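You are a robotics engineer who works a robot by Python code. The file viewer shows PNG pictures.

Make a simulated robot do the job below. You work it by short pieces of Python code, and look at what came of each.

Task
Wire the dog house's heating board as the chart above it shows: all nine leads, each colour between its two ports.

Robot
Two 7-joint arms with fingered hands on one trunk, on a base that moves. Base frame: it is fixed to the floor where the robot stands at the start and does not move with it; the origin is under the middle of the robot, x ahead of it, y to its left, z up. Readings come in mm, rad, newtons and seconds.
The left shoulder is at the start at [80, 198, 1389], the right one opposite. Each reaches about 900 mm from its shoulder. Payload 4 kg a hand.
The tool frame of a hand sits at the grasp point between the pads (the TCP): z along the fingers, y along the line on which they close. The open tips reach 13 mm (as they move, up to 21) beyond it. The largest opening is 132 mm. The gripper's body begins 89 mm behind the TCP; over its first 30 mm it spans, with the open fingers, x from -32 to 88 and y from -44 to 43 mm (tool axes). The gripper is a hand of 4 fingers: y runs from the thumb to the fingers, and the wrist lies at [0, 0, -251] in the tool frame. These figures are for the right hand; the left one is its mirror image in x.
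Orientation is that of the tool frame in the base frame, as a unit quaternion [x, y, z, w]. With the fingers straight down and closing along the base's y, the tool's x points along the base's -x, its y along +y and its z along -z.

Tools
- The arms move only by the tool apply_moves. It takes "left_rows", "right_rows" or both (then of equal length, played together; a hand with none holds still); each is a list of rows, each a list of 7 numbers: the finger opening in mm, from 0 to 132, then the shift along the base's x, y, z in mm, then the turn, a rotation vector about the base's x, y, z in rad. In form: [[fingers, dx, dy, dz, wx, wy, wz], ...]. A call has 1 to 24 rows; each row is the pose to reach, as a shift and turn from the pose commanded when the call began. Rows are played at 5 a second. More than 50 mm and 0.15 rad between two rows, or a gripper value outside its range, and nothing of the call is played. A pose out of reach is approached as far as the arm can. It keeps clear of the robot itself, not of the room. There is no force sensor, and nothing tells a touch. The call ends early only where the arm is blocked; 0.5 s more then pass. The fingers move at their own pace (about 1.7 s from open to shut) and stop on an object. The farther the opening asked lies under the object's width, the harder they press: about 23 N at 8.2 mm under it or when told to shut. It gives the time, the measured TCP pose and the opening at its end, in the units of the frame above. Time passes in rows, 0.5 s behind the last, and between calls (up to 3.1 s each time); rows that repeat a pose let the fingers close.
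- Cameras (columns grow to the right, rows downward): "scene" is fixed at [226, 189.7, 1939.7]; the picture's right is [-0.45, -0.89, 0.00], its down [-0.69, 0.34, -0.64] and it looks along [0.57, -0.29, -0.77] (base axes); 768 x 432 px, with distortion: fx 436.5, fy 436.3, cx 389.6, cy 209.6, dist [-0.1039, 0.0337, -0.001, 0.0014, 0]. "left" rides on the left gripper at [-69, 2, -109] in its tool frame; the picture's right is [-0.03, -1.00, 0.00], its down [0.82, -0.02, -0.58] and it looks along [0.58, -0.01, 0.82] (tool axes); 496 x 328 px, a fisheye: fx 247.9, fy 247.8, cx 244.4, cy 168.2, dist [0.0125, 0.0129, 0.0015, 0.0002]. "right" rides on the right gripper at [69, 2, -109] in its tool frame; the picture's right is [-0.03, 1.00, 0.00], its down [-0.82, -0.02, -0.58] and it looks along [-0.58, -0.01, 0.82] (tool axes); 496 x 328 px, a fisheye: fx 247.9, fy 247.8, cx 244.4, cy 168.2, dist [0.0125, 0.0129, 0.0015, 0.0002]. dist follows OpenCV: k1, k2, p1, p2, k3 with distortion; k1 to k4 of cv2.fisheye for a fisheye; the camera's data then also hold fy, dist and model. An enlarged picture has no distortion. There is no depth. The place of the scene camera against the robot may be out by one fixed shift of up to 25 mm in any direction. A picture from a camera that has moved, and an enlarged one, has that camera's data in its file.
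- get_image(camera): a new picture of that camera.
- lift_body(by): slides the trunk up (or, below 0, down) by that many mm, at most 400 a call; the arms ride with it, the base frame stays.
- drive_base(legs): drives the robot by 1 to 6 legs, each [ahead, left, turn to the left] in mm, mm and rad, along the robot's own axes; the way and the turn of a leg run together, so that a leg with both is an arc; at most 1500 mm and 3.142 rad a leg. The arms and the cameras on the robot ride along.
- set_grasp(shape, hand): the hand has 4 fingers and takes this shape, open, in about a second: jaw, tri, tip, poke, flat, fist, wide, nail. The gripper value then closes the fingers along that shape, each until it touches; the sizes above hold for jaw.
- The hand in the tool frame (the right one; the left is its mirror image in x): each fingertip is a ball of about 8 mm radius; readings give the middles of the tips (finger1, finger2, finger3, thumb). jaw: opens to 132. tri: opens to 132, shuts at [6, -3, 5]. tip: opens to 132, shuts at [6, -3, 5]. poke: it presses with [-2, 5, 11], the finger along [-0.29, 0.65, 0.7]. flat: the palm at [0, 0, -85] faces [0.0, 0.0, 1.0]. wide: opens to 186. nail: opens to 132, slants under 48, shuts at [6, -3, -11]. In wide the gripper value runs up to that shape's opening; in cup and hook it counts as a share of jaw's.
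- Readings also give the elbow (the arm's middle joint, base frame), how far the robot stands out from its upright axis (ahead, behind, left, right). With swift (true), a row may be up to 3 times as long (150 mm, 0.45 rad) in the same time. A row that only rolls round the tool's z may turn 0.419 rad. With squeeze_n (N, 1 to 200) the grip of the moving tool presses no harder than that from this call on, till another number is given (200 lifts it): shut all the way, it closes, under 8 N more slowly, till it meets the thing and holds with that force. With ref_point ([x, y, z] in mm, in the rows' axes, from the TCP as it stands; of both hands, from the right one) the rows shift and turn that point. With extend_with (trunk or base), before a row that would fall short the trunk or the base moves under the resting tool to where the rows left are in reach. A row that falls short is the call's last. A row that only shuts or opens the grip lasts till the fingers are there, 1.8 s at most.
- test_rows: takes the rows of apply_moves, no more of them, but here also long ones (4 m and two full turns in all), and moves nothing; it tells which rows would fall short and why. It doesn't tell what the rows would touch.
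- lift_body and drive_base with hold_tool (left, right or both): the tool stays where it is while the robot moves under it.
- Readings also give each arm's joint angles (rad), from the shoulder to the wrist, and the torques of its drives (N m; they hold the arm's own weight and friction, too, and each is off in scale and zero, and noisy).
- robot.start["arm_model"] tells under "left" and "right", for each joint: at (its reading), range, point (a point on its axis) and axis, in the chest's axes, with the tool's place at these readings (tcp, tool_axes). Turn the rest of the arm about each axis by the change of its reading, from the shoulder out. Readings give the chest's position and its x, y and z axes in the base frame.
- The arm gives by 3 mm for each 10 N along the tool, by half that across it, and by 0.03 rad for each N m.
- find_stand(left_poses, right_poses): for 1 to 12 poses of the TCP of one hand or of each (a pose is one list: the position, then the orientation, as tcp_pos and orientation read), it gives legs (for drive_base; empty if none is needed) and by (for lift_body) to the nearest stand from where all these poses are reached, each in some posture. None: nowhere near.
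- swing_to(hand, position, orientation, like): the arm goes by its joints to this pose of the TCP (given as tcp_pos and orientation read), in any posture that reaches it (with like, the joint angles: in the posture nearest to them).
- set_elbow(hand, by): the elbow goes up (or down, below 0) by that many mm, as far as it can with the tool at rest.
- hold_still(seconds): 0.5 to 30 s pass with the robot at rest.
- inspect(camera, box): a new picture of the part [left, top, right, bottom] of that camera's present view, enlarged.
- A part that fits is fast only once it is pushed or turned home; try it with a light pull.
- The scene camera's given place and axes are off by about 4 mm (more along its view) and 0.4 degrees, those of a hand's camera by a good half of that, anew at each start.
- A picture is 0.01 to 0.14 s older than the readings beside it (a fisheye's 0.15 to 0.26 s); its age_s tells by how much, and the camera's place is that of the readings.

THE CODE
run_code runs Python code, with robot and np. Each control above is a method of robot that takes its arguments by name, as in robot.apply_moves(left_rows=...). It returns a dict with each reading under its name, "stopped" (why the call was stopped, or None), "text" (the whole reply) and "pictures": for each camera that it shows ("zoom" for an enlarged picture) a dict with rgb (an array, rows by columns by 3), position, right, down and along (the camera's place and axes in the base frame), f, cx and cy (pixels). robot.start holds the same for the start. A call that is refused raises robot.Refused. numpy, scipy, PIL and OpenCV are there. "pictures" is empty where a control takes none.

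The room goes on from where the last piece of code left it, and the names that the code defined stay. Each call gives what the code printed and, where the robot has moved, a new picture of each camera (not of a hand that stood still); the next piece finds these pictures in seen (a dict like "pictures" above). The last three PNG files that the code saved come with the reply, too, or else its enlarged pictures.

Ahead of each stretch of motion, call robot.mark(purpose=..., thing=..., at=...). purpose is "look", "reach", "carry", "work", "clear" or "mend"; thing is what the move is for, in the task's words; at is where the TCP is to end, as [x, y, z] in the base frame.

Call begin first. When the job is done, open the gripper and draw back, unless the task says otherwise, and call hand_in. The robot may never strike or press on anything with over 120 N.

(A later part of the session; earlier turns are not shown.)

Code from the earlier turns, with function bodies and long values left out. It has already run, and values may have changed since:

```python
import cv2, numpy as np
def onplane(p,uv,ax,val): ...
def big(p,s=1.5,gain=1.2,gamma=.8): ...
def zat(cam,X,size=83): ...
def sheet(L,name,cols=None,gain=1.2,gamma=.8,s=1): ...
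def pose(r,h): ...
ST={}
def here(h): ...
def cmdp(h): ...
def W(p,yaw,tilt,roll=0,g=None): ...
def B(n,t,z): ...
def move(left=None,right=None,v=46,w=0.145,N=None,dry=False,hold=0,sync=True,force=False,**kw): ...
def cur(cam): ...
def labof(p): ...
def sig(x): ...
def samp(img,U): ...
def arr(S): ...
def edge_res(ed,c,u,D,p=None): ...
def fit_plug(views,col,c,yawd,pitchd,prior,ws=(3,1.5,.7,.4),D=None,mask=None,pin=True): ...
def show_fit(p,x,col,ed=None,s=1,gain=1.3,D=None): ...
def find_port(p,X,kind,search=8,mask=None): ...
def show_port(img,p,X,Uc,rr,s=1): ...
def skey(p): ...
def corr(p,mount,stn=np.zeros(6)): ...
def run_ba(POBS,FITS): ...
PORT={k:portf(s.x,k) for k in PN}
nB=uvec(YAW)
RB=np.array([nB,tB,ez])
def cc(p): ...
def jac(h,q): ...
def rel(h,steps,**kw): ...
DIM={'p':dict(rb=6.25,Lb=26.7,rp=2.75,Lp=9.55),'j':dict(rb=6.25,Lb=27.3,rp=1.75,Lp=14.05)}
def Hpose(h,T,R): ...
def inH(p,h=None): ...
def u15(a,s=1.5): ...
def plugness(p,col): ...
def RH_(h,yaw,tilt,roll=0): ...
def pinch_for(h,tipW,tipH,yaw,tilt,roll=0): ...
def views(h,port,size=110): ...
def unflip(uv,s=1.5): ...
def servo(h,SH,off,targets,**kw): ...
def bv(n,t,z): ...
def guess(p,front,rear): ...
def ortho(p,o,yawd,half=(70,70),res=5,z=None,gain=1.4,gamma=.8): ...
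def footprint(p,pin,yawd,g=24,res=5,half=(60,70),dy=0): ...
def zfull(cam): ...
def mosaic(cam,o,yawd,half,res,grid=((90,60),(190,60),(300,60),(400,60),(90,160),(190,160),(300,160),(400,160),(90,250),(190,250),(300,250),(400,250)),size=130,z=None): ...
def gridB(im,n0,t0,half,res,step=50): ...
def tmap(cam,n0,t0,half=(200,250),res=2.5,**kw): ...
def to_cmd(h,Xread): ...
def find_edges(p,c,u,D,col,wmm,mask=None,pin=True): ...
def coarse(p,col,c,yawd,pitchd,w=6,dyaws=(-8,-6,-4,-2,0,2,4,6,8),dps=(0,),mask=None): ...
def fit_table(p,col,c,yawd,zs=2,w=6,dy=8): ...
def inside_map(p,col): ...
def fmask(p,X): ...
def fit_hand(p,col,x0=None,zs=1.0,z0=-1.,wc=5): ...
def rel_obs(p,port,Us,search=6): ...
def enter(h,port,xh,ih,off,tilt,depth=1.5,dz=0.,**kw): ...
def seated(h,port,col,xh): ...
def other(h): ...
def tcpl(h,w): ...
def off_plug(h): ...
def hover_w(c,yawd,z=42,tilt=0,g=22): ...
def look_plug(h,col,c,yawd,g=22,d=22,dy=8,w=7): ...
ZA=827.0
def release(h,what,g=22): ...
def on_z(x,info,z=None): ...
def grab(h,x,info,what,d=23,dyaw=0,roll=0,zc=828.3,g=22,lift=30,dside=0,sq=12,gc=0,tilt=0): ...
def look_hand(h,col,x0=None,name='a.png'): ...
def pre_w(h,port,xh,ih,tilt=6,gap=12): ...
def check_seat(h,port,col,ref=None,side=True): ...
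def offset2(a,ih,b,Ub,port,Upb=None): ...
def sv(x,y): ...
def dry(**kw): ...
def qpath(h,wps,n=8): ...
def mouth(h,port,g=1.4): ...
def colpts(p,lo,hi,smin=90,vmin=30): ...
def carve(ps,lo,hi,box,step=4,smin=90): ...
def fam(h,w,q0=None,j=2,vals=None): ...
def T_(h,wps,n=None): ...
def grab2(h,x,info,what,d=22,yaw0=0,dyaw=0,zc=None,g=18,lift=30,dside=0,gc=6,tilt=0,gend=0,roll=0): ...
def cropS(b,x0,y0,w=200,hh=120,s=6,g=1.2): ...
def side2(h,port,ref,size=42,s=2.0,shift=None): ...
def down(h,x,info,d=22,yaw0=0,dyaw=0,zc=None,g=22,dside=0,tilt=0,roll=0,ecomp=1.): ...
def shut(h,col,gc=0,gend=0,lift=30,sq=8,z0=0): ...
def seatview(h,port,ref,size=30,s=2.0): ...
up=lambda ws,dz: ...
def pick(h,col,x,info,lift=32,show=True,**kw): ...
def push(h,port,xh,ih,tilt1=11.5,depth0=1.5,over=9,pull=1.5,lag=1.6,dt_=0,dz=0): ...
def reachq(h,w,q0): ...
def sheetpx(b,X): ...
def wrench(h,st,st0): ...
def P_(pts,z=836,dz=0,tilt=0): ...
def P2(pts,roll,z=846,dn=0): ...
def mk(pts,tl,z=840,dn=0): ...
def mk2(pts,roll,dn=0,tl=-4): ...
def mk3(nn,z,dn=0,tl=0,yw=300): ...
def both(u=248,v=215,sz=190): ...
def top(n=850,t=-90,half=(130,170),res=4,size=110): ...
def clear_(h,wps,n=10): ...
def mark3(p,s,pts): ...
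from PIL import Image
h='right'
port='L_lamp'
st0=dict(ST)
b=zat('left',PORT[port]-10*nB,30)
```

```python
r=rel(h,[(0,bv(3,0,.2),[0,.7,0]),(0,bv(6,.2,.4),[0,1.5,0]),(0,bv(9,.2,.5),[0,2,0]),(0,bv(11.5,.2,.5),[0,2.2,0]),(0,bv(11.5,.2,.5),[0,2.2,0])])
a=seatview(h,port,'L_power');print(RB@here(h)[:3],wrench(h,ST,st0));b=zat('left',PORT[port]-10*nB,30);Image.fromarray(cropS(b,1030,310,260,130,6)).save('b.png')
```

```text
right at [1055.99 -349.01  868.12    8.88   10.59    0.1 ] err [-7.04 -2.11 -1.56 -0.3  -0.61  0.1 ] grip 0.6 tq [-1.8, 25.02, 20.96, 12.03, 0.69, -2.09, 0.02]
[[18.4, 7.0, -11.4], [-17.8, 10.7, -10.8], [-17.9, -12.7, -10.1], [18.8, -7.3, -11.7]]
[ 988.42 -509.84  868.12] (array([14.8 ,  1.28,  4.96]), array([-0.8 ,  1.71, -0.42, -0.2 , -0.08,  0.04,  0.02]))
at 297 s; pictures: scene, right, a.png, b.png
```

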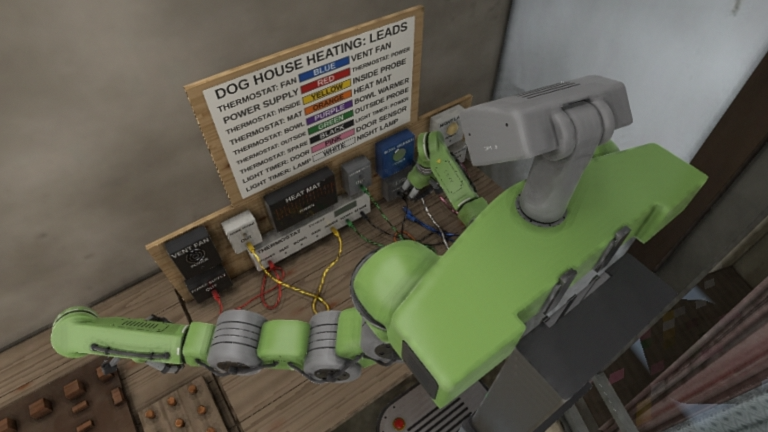

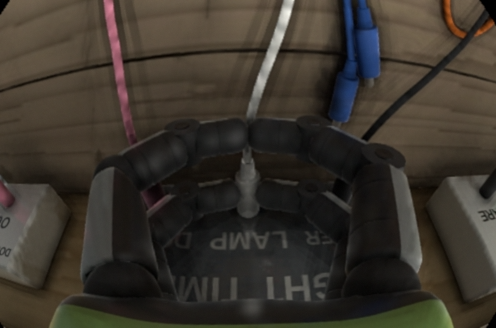

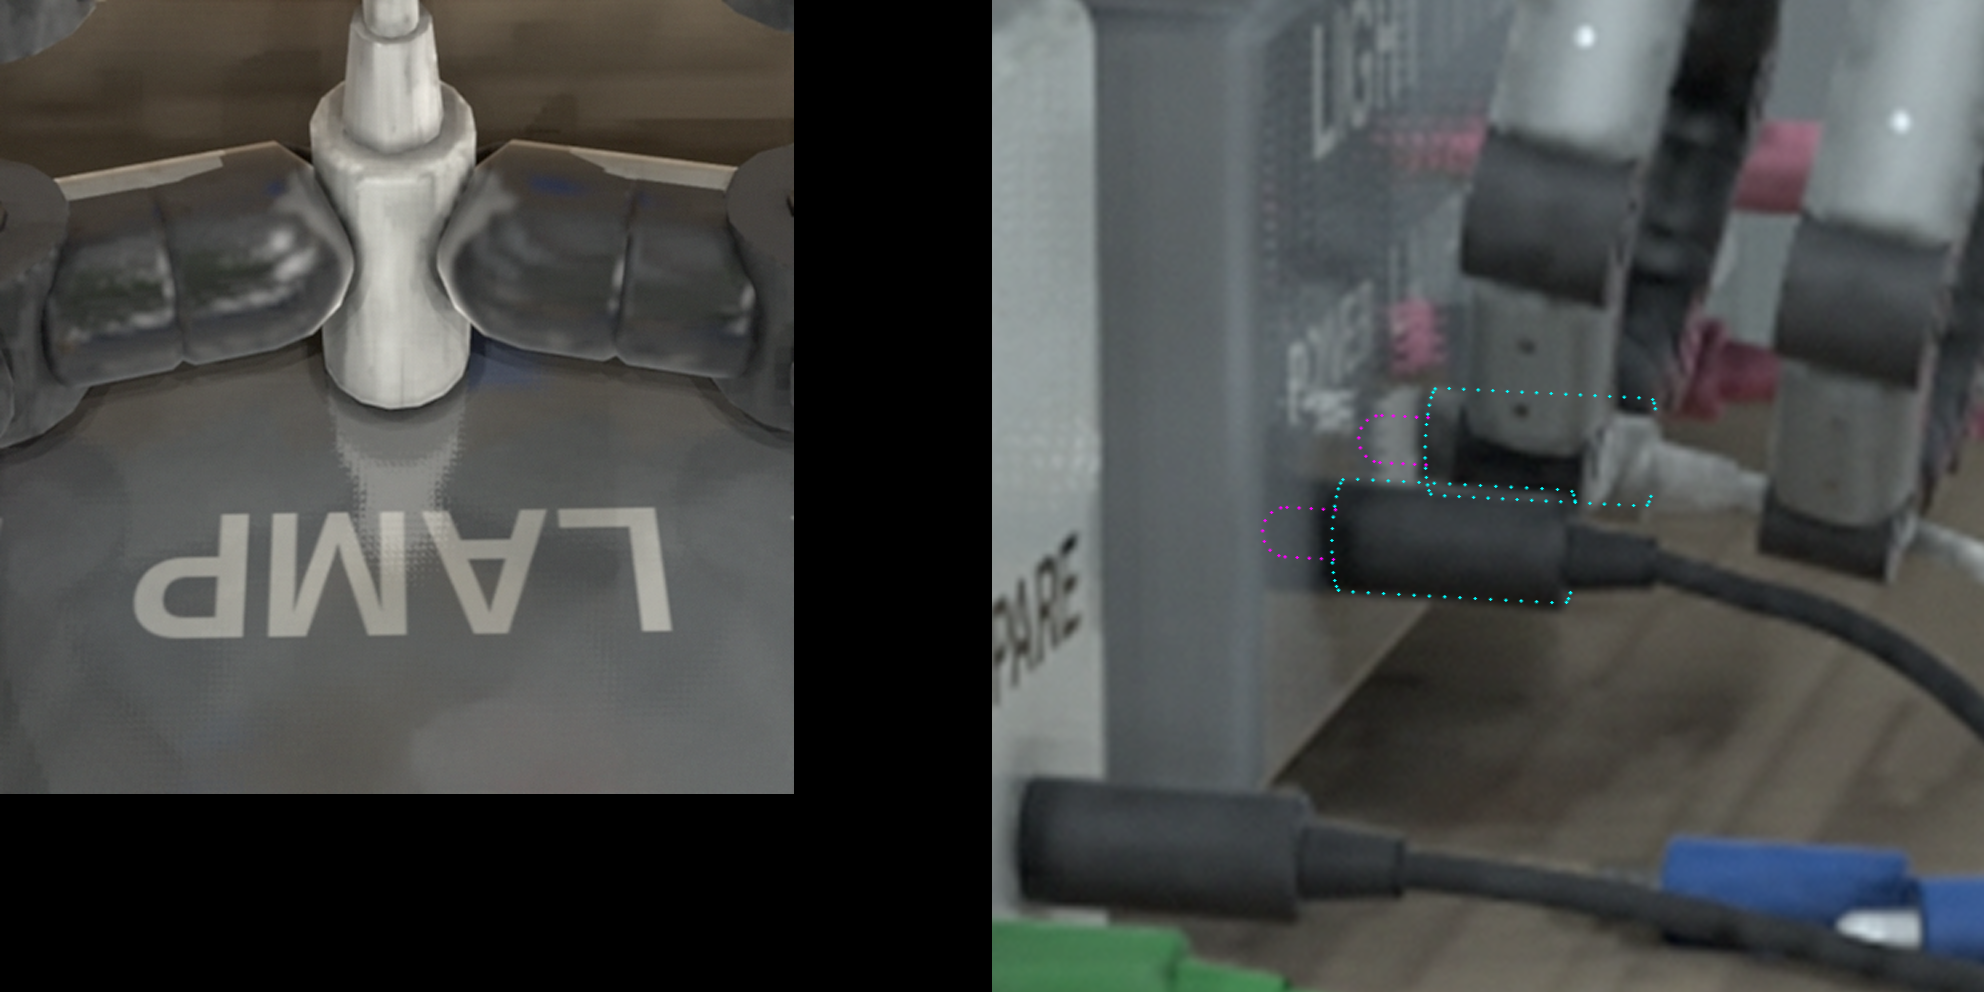

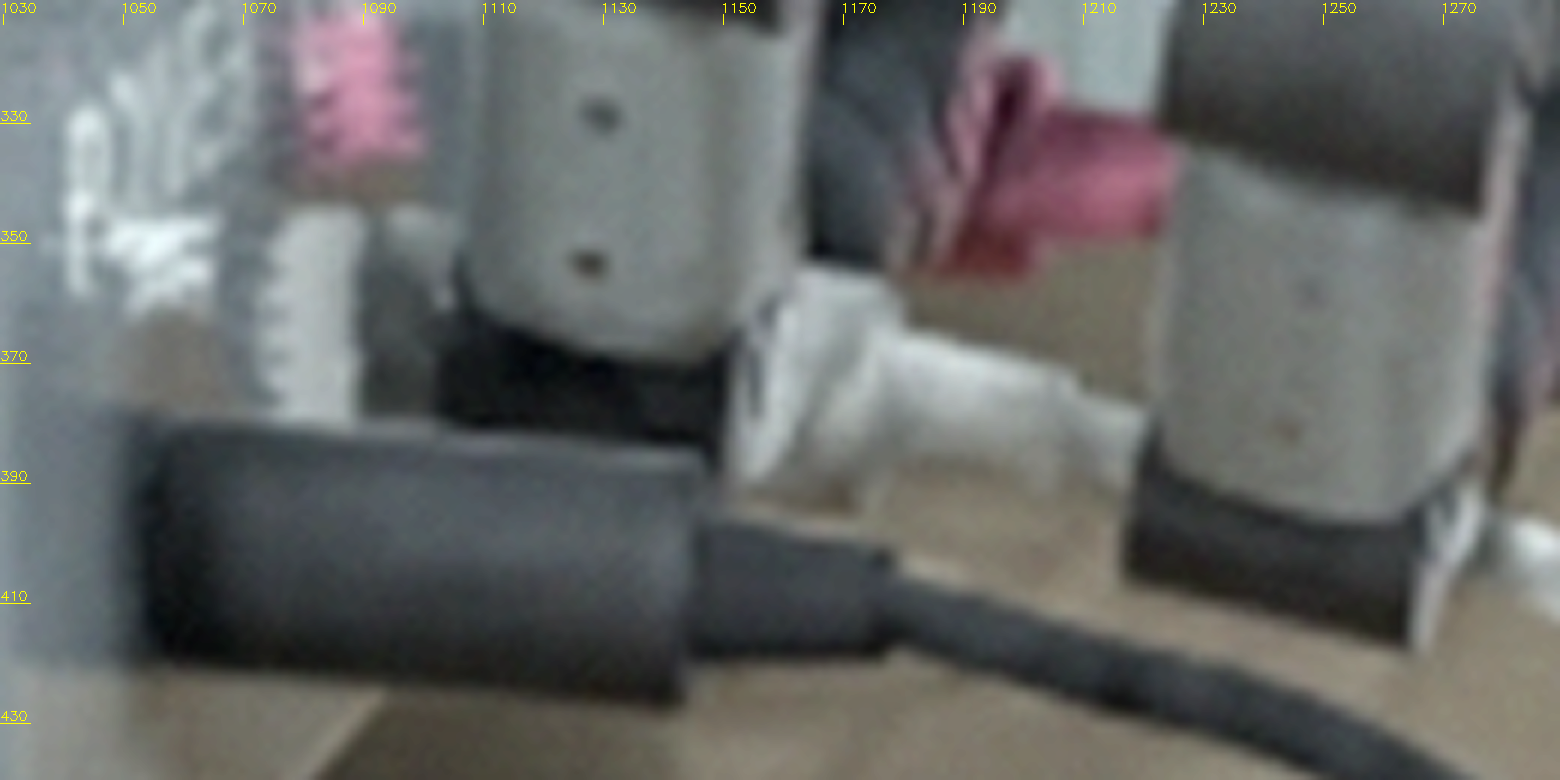

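```python
r=rel(h,[(0,bv(-5.5,0,-1)),(0,bv(-10,0,-1.2))])
a=seatview(h,port,'L_power');print(RB@here(h)[:3],wrench(h,ST,st0))
cur('left');b=zat('left',B(720,-240,830),45);print(RB@onplane(cc(b),np.array([248,248.]),2,ZA))
Image.fromarray(tmap('left',760,-330,half=(130,190),res=4)).save('b.png')
```

```text
right at [1055.79 -348.84  868.62    9.11   10.94    0.05] err [ 2.64 -0.38  0.14 -0.07 -0.26  0.05] grip 0.5 tq [0.94, 12.61, 13.93, 7.73, 0.04, 0.46, -0.02]
[[18.4, 7.0, -11.4], [-17.8, 10.7, -10.8], [-18.6, -12.0, -9.4], [18.8, -7.3, -11.7]]
[ 988.25 -509.65  868.62] (array([-3.7 ,  0.65,  0.96]), array([ 0.42, -0.37, -0.26,  0.3 ,  0.03, -0.01, -0.03]))
[ 714.65 -272.17  827.  ]
at 297 s; pictures: scene, left, a.png, b.png
```

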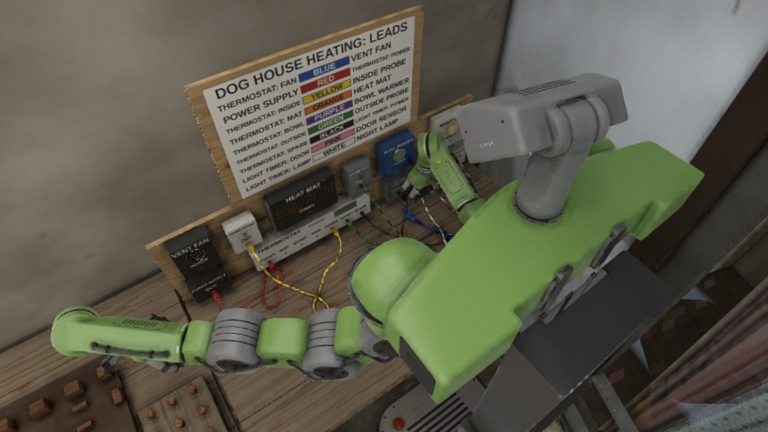

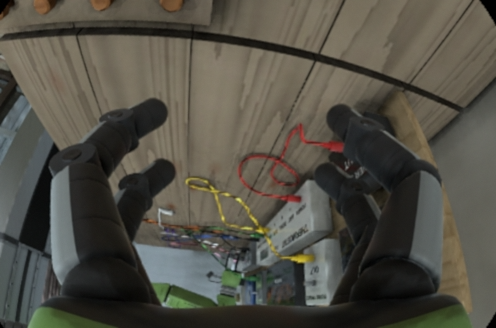

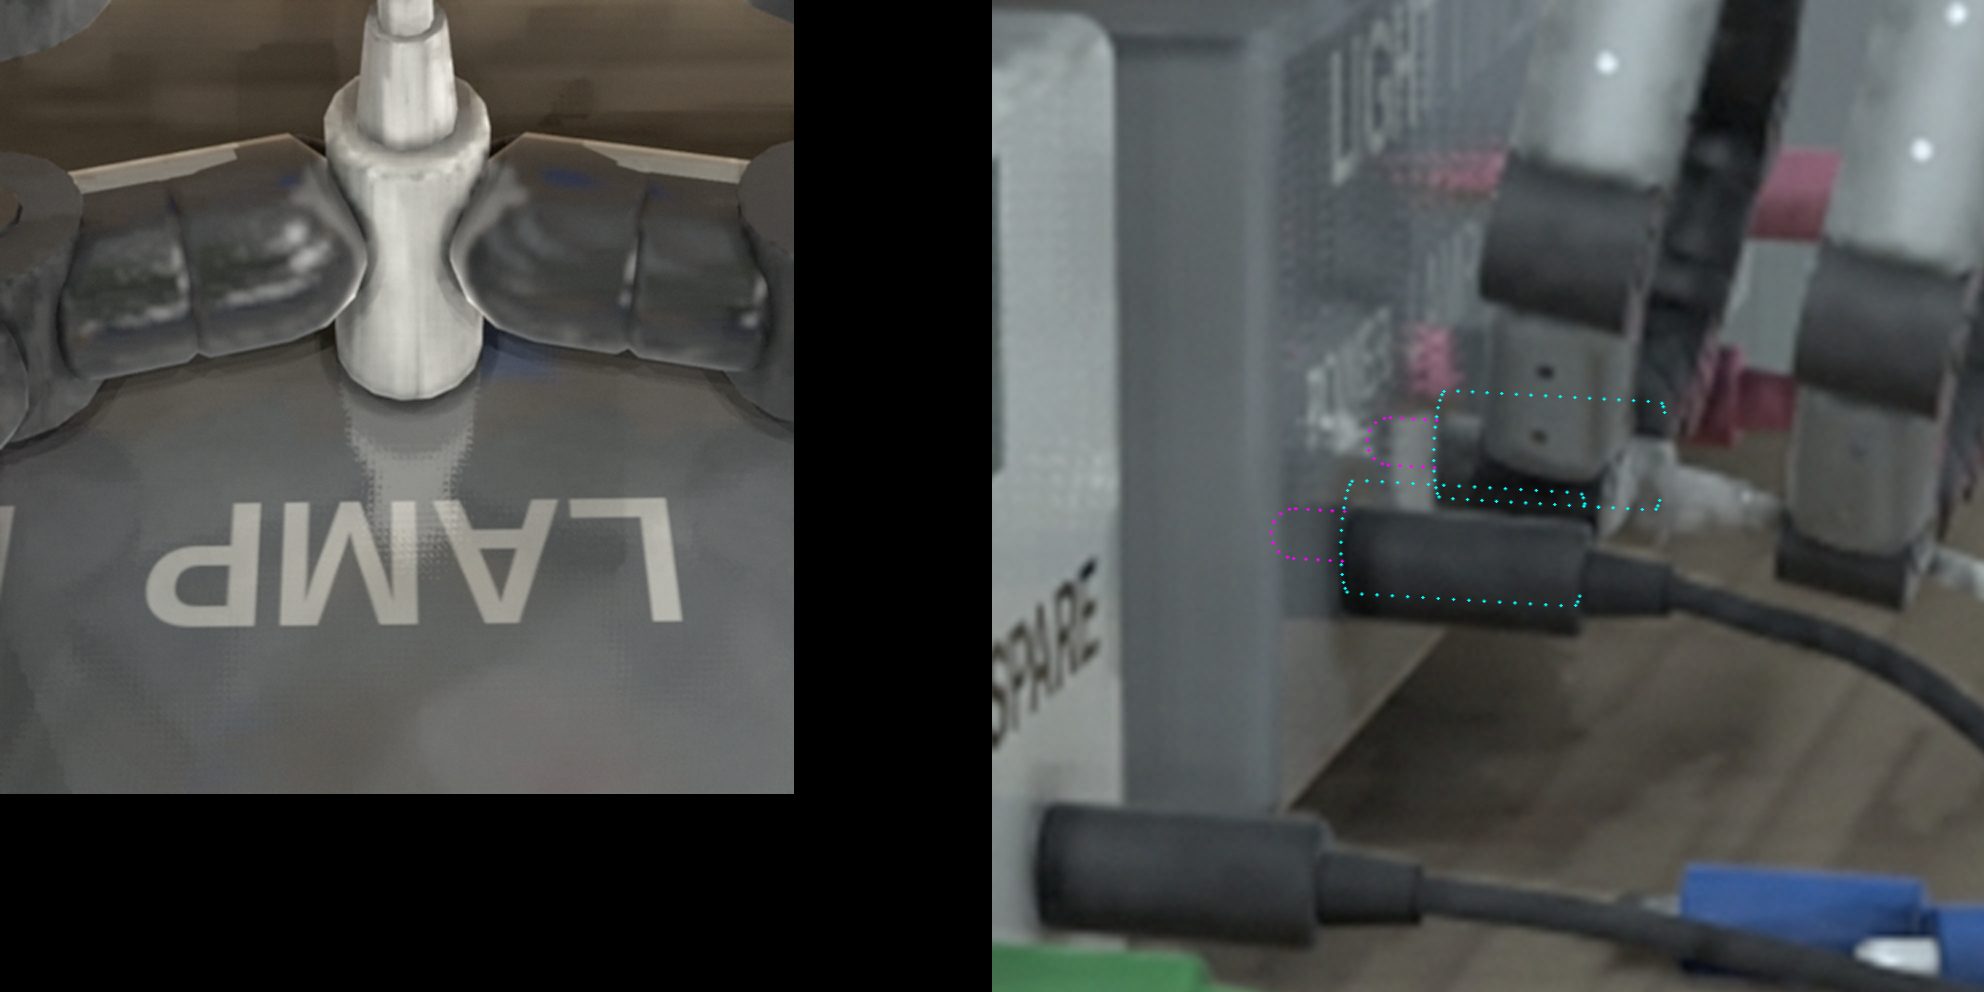

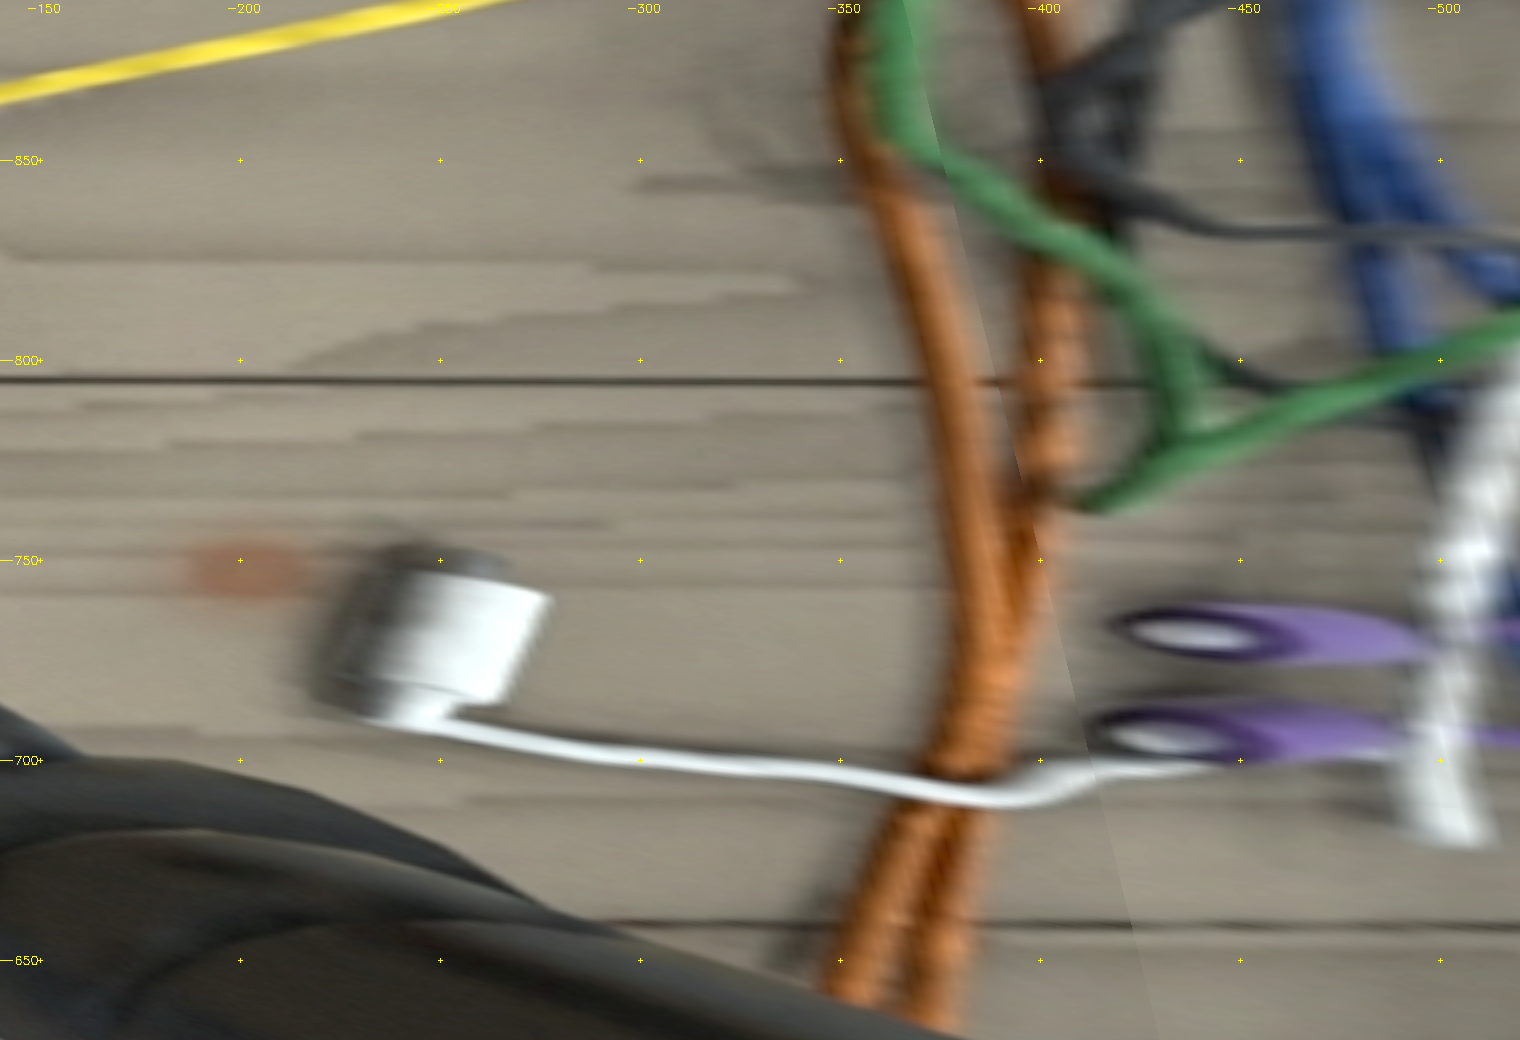

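```python
cur('left');b=zat('left',B(725,-235,830),30);q=cc(b)
Image.fromarray(b['rgb']).resize((992,992)).save('b.png') if False else None
c2=B(745,-238,ZA);yw2=-6
x2,info2=fit_table(b,'white',c2,yw2,w=14,dy=16);print(RB@x2[:3])
Image.fromarray(show_fit(info2['q'],x2,'white',info2['eds'][0],1.5,1.2)).save('b.png')
hw=hover_w(x2[:3],x2[3],z=42,tilt=-2)
wps=[W(B(978,-511,890),9,10,g=20),W(B(930,-505,922),9,5,g=22),W(B(828,-465,922),5,0),W(B(803,-350,913),0,0),W(B(752,-255,893),x2[3],-2),hw]
print(T_(h,wps),T_(h,up(wps,20)));clear_(h,wps,14)
```

```text
white fit [ 774.05 -121.3   827.5   -16.13   -0.1 ] rms 1.45 n 53 score 0.40 sd [0.28 4.4  1.45]
[ 745.56 -240.85  827.5 ]
every row is in reach every row is in reach
[(495, np.float64(0.06), np.float64(2.11), 0), (477, np.float64(0.01), np.float64(2.28), 0), (453, np.float64(-0.11), np.float64(2.44), 0), (428, np.float64(-0.25), np.float64(2.54), 0), (402, np.float64(-0.39), np.float64(2.61), 0), (376, np.float64(-0.53), np.float64(2.67), 0), (361, np.float64(-0.58), np.float64(2.7), 0), (361, np.float64(-0.57), np.float64(2.72), 0), (364, np.float64(-0.53), np.float64(2.73), 0), (367, np.float64(-0.5), np.float64(2.75), 0), (372, np.float64(-0.46), np.float64(2.8), 0), (378, np.float64(-0.41), np.float64(2.83), 0), (381, np.float64(-0.37), np.float64(2.81), 0), (385, np.float64(-0.34), np.float64(2.73), 0)] shoulder [ 475. -445. 1320.]
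at 297 s; pictures: scene, b.png
```

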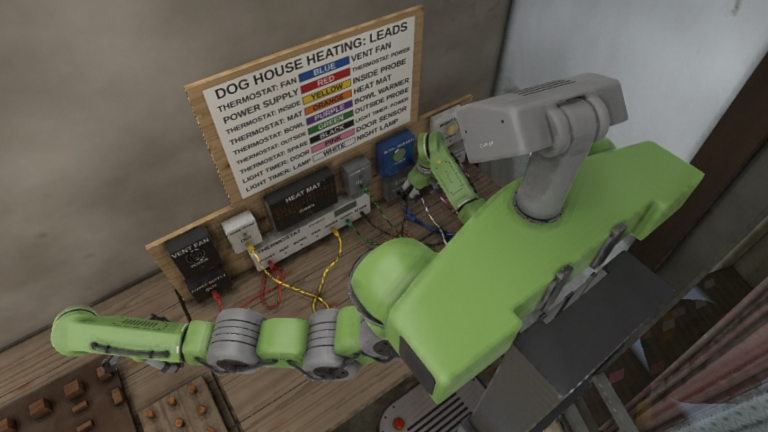

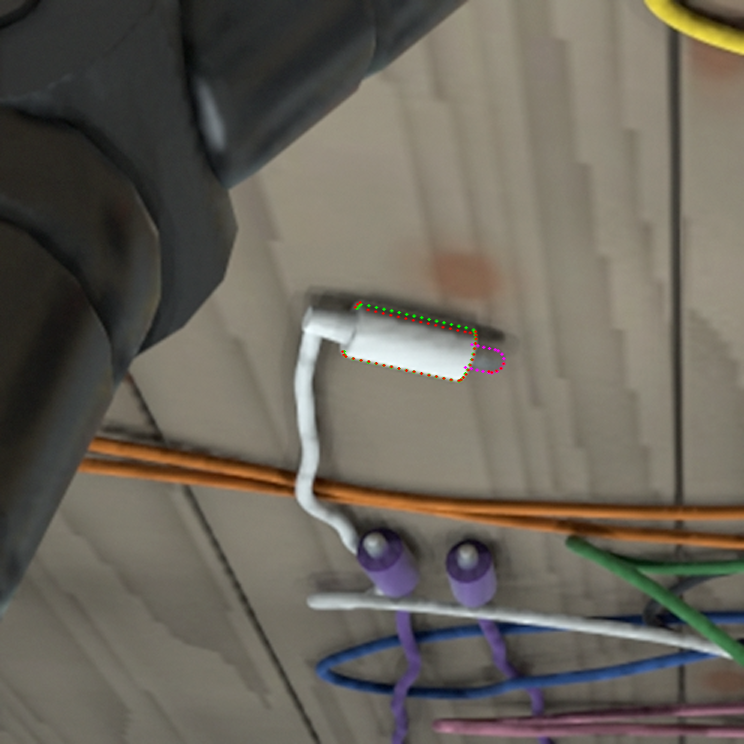

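```python
r=release(h,'white plug in LIGHT TIMER: LAMP',g=20)
robot.mark(purpose='reach',thing='second white plug',at=tcpl(h,hw[0]))
r=move(right=wps,v=46,sync=False);print(r['stopped'])
x,info=look_plug(h,'white',x2[:3],x2[3],w=8,dy=10);print(RB@x[:3])
b=zat('left',PORT['L_lamp']-10*nB,30);Image.fromarray(cropS(b,1030,310,260,130,6)).save('b.png')
```

```text
right at [1053.09 -348.54  868.42    9.11   10.94    0.05] err [-2.03 -0.39 -0.06 -0.07 -0.26  0.05] grip 20.6 tq [0.78, 15.49, 14.24, 7.65, 0.06, -0.29, 0.0]
right n 12 at [ 744.48 -114.07  872.34  -15.99   -2.09    0.05] err [-0.76 -1.11  2.14  0.15 -0.09  0.05] grip 22.0
None
white fit [ 770.97 -118.64  830.69  -16.33   -0.57] rms 0.27 n 57 score 0.42 sd [0.34 0.1  0.4 ]
[ 742.93 -237.74  830.69]
at 301 s; pictures: scene, right, a.png, b.png
```

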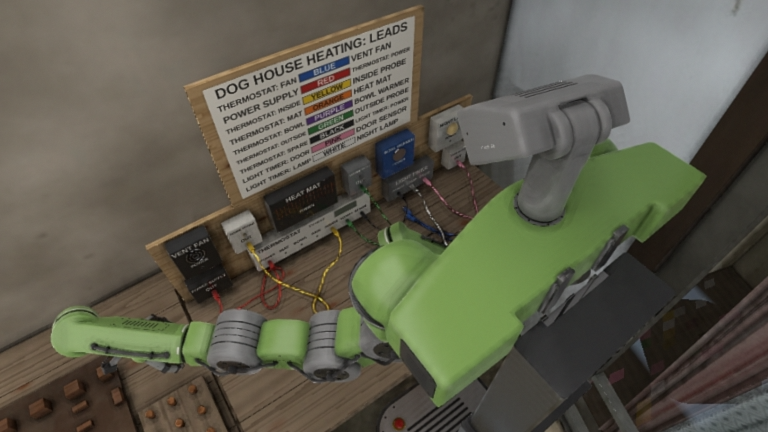

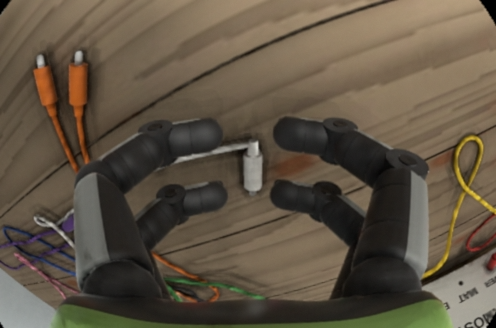

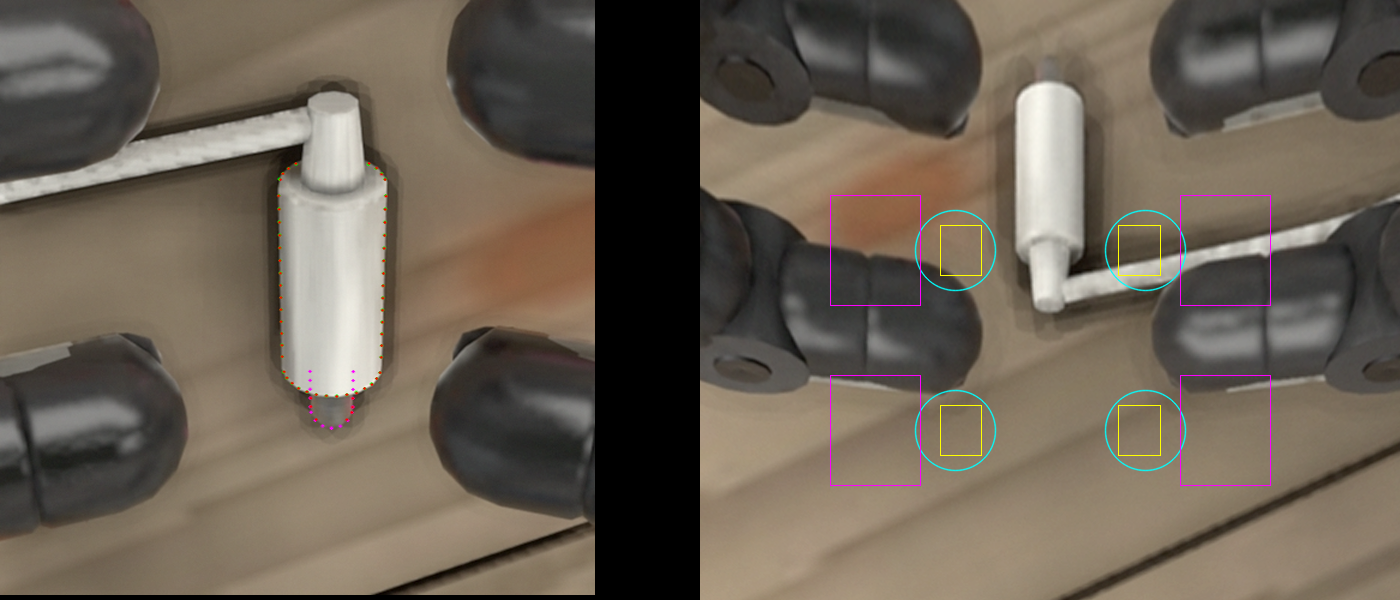

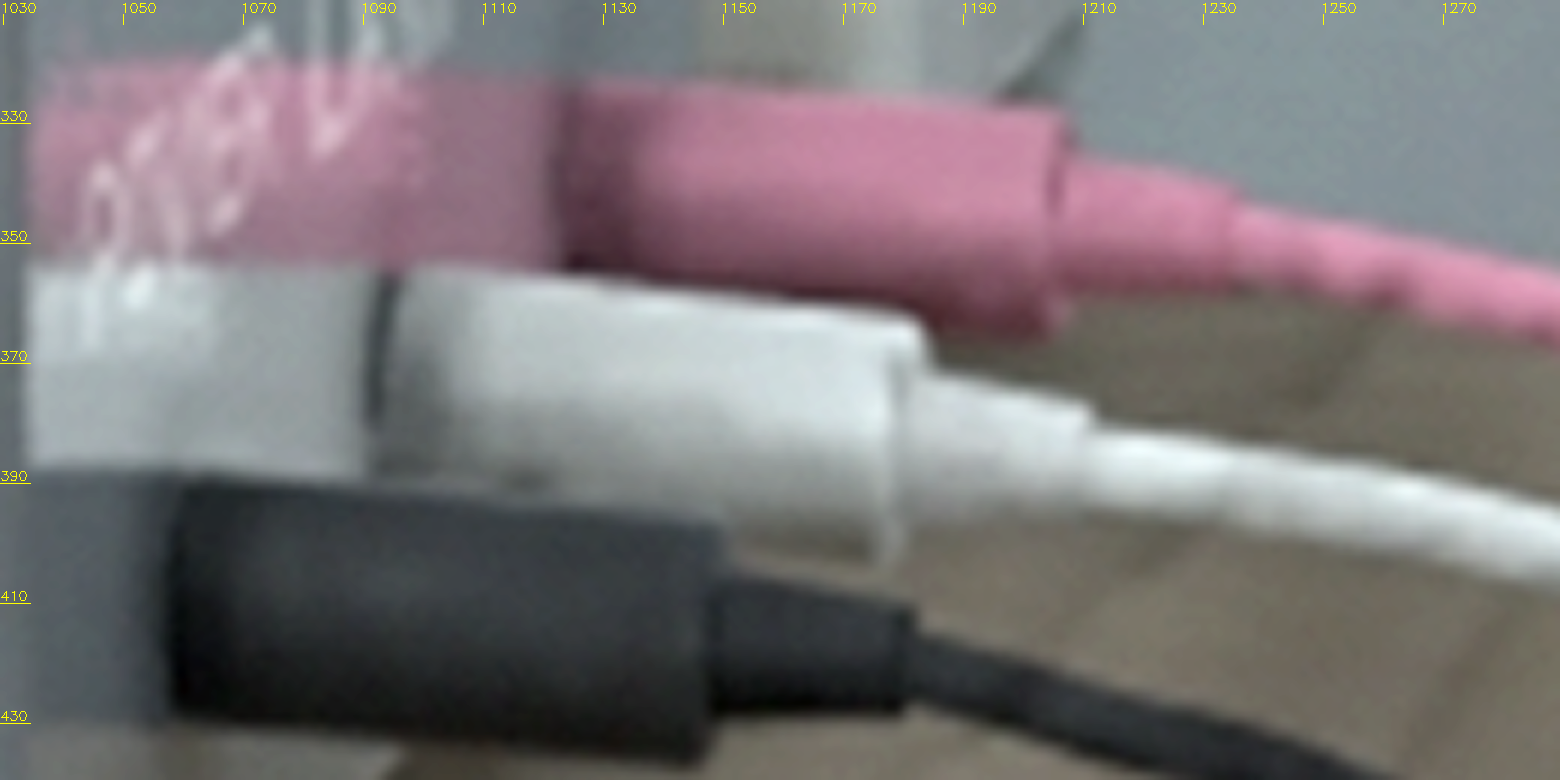

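```python
xh,ih=pick('right','white',x,info,d=21,g=22,yaw0=14,dyaw=6,fw=3,tilt=-2,lift=18)
b=zat('left',B(715,-380,835),50)
Image.fromarray(big(b,2,1.2)[::-1,::-1]).save('b.png')
```

```text
right at [ 753.94 -115.54  843.23  -10.44   -2.42    0.01] err [-0.05 -2.79 -0.17 -0.02 -0.42  0.01] grip 6.3 tq [0.55, 8.74, 10.73, 7.29, 0.04, -0.01, 0.02]
tips [[17.3, 10.3, -11.5], [-18.6, 13.5, -10.1], [-17.9, -12.9, -8.4], [19.2, -10.8, -11.2]]
white in hand [18.76  0.51 -0.15 -4.02  1.22] sd [0.57 0.05 0.43 0.23 1.22] rms 0.27 n 32 b [ 0.    1.83 -0.55] S [25.54  0.03 -0.01]
at 305 s; pictures: scene, right, a.png, b.png
```

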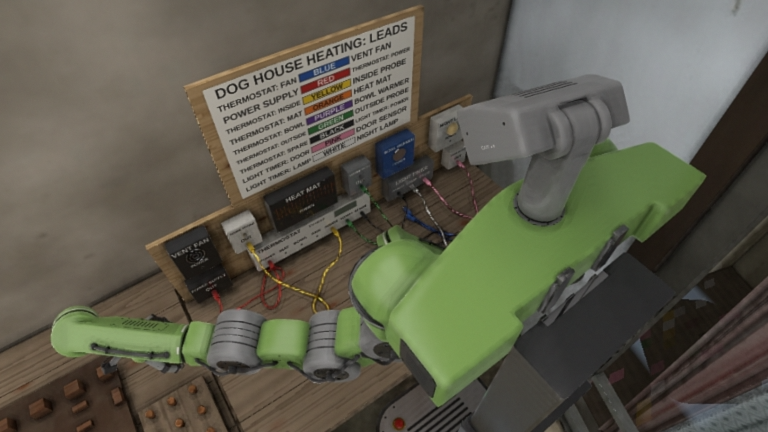

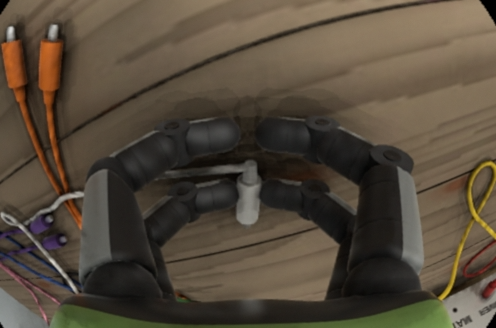

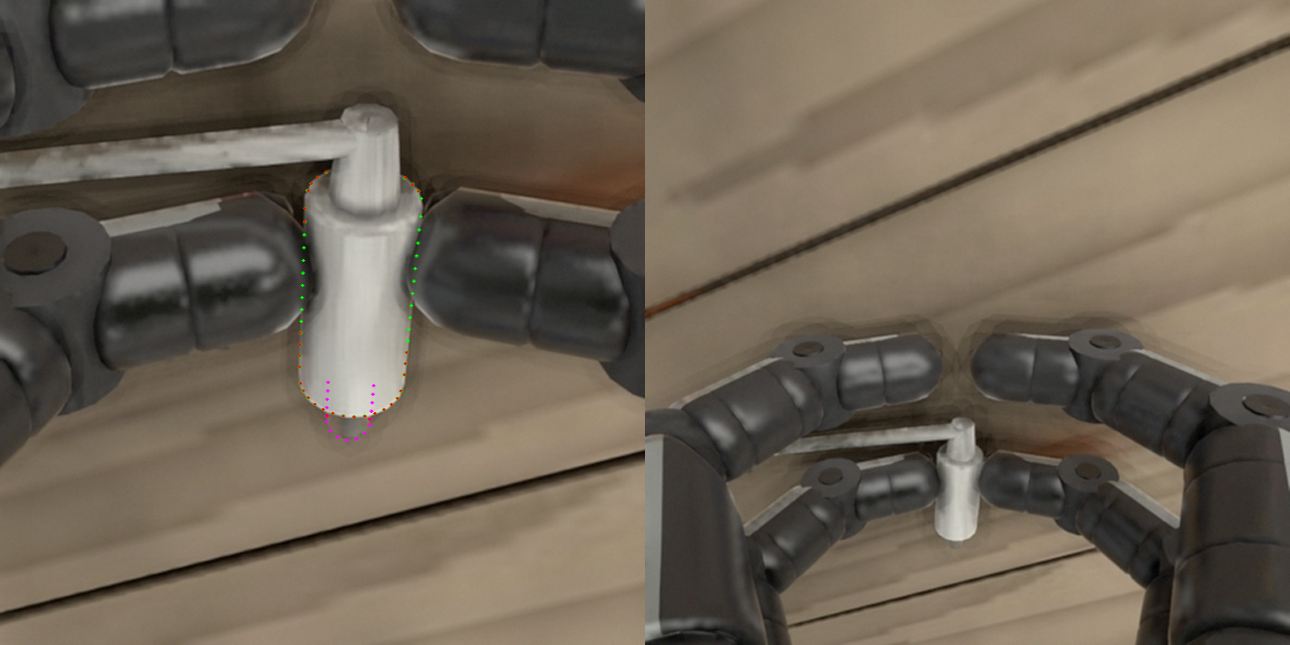

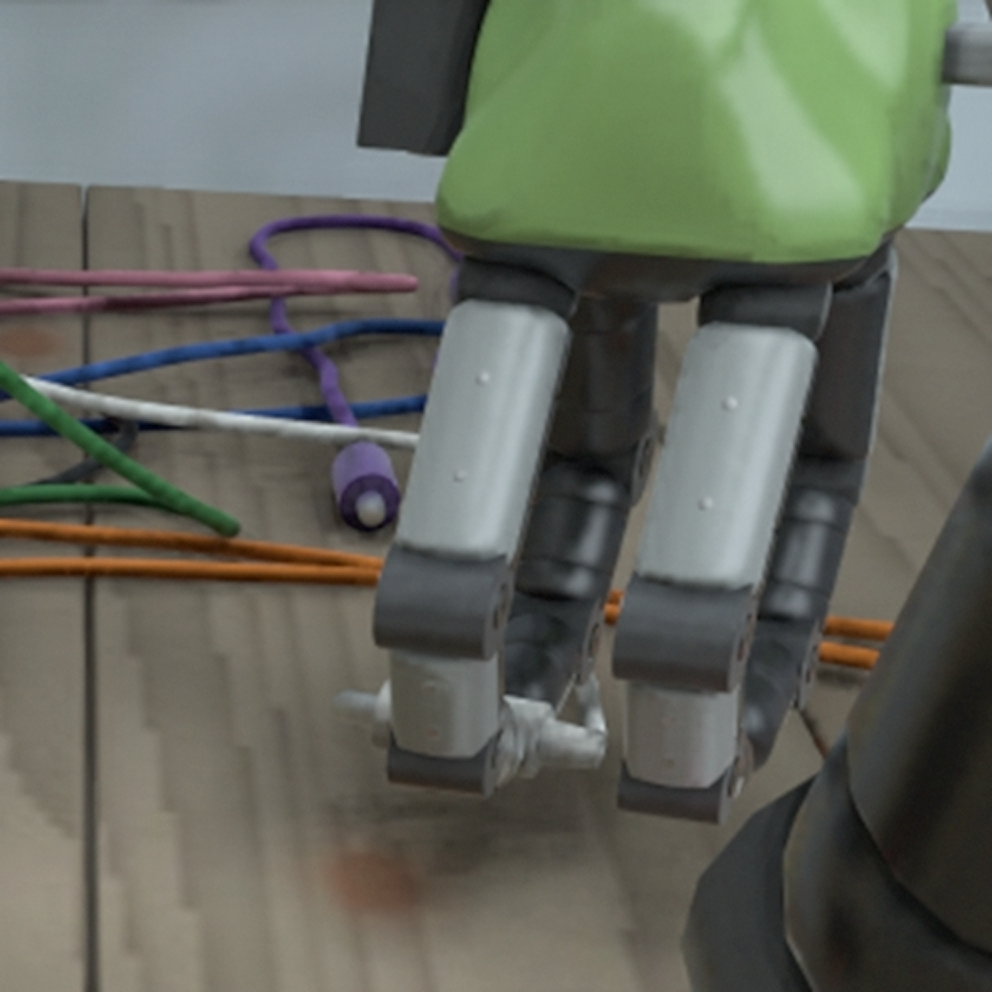

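```python
robot.mark(purpose='carry',thing='second white plug to NIGHT LAMP',at=tcpl(h,pre_w(h,'lamp',xh,ih,tilt=3)))
r=rel(h,[(2,[0,0,0]),(2,[0,0,6]),(2,[0,0,16])],squeeze_n=18);print(r['right_fingertips'])
xh,ih,im=look_hand(h,'white',xh);sheet([im],'a.png')
Image.fromarray(tmap('right',760,-450,half=(200,200),res=3.5)).save('b.png')
```

```text
right at [ 754.24 -114.18  861.13  -10.55   -2.42    0.01] err [ 0.25 -1.43  1.73 -0.14 -0.42  0.01] grip 1.4 tq [0.36, 8.89, 11.04, 7.35, 0.09, -0.01, 0.01]
[[18.3, 4.1, -13.0], [-18.3, 11.2, -11.4], [-18.6, -11.7, -10.9], [19.3, -5.6, -13.3]]
white in hand [20.06 -1.86 -0.99 -1.51 -0.98] sd [0.57 0.06 0.47 0.44 0.93] rms 0.54 n 30 b [ 0.   -1.33 -0.64] S [26.86 -2.04 -1.1 ]
at 307 s; pictures: scene, right, a.png, b.png
```

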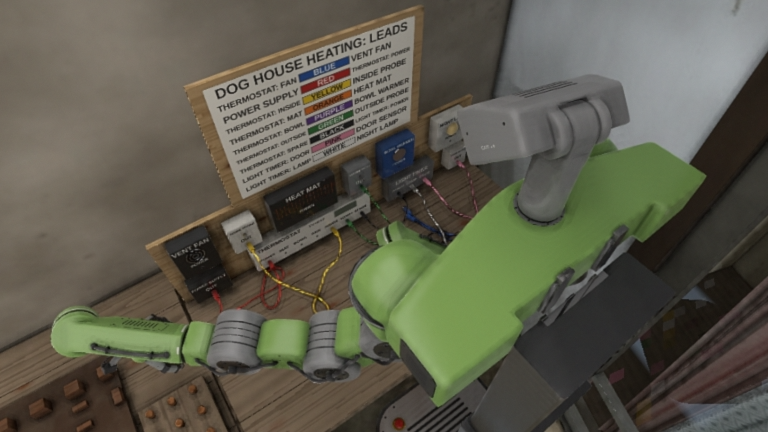

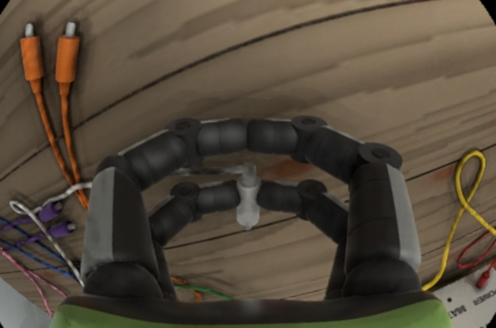

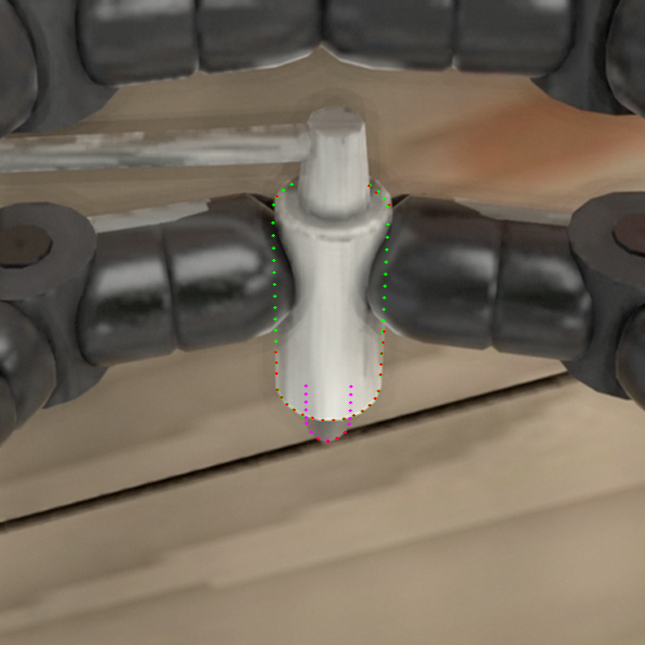

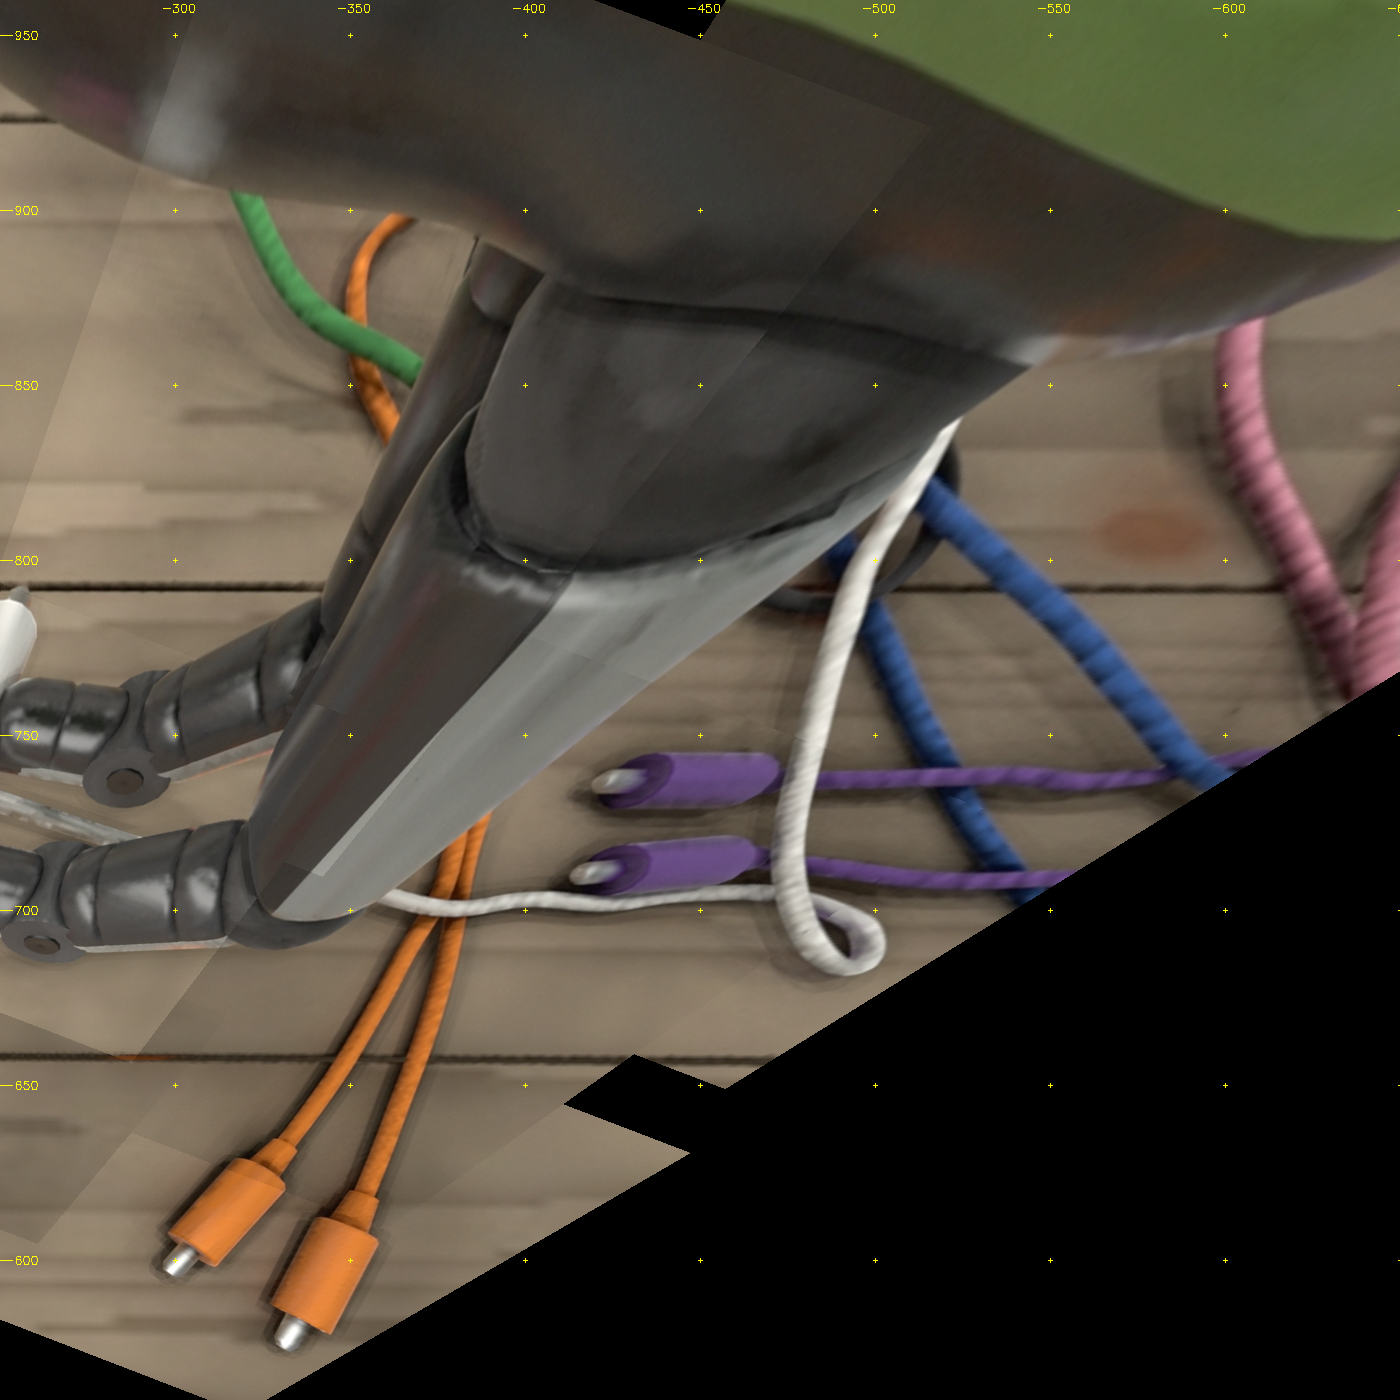

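```python
port='lamp';pw=pre_w(h,port,xh,ih,tilt=6,gap=22);print(RB@pw[:3],pw[3:])
wps=[W(B(785,-325,905),-8,0),W(B(830,-480,925),0,0),W(B(845,-630,935),5,2),W(B(872,-735,955),9,4),W(B(930,-690,984),10,6),(pw,None)]
print(T_(h,wps),T_(h,up(wps,20)));clear_(h,wps,14)
r=move(right=wps,v=42,sync=False,hold=1);print(r['stopped'],r['right_elbow'] if 'right_elbow' in r else [k for k in r if 'elbow' in k])
a,b=views(h,port);xh,ih=fit_hand(a,'white',xh)
sheet([show_fit(ih['q'],xh,'white',ih['eds'][0],1.5,1.4),big(b,1.5,1.2)[::-1,::-1]],'a.png')
Sw=Hpose(h,*pose(ST,h));Sw=Sw[0]+Sw[1]@ih['S'];print(sheetpx(b,Sw),sheetpx(b,PORT[port]))
b3=zat('left',B(800,-560,840),55);Image.fromarray(big(b3,2,1.2)[::-1,::-1]).save('b.png')
```

```text
[ 961.26 -665.26  984.27] [10.5  6.   0. ]
every row is in reach every row is in reach
[(382, np.float64(-0.34), np.float64(2.79), 0), (371, np.float64(-0.42), np.float64(2.82), 0), (365, np.float64(-0.47), np.float64(2.81), 0), (365, np.float64(-0.5), np.float64(2.8), 0), (369, np.float64(-0.5), np.float64(2.77), 0), (377, np.float64(-0.49), np.float64(2.74), 0), (387, np.float64(-0.45), np.float64(2.71), 0), (399, np.float64(-0.4), np.float64(2.66), 0), (417, np.float64(-0.31), np.float64(2.62), 0), (441, np.float64(-0.19), np.float64(2.57), 0), (469, np.float64(-0.04), np.float64(2.53), 0), (488, np.float64(0.09), np.float64(2.51), 0), (491, np.float64(0.14), np.float64(2.53), 0), (509, np.float64(0.24), np.float64(2.49), 0)] shoulder [ 471. -444. 1322.]
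right n 18 at [1053.56 -508.97  985.31   10.33    5.63   -0.05] err [ 0.09 -2.21  1.04 -0.17 -0.37 -0.05] grip 2.0
None [733.3, -432.1, 1119.8]
white in hand [17.66 -0.51  0.17 -1.64  0.72] sd [0.5  0.05 0.4  0.26 0.85] rms 0.31 n 31 b [ 0.   -0.01 -0.05] S [24.46 -0.71  0.26]
[1170.41  373.95] [1100.32  383.16]
at 311 s; pictures: scene, right, a.png, b.png
```

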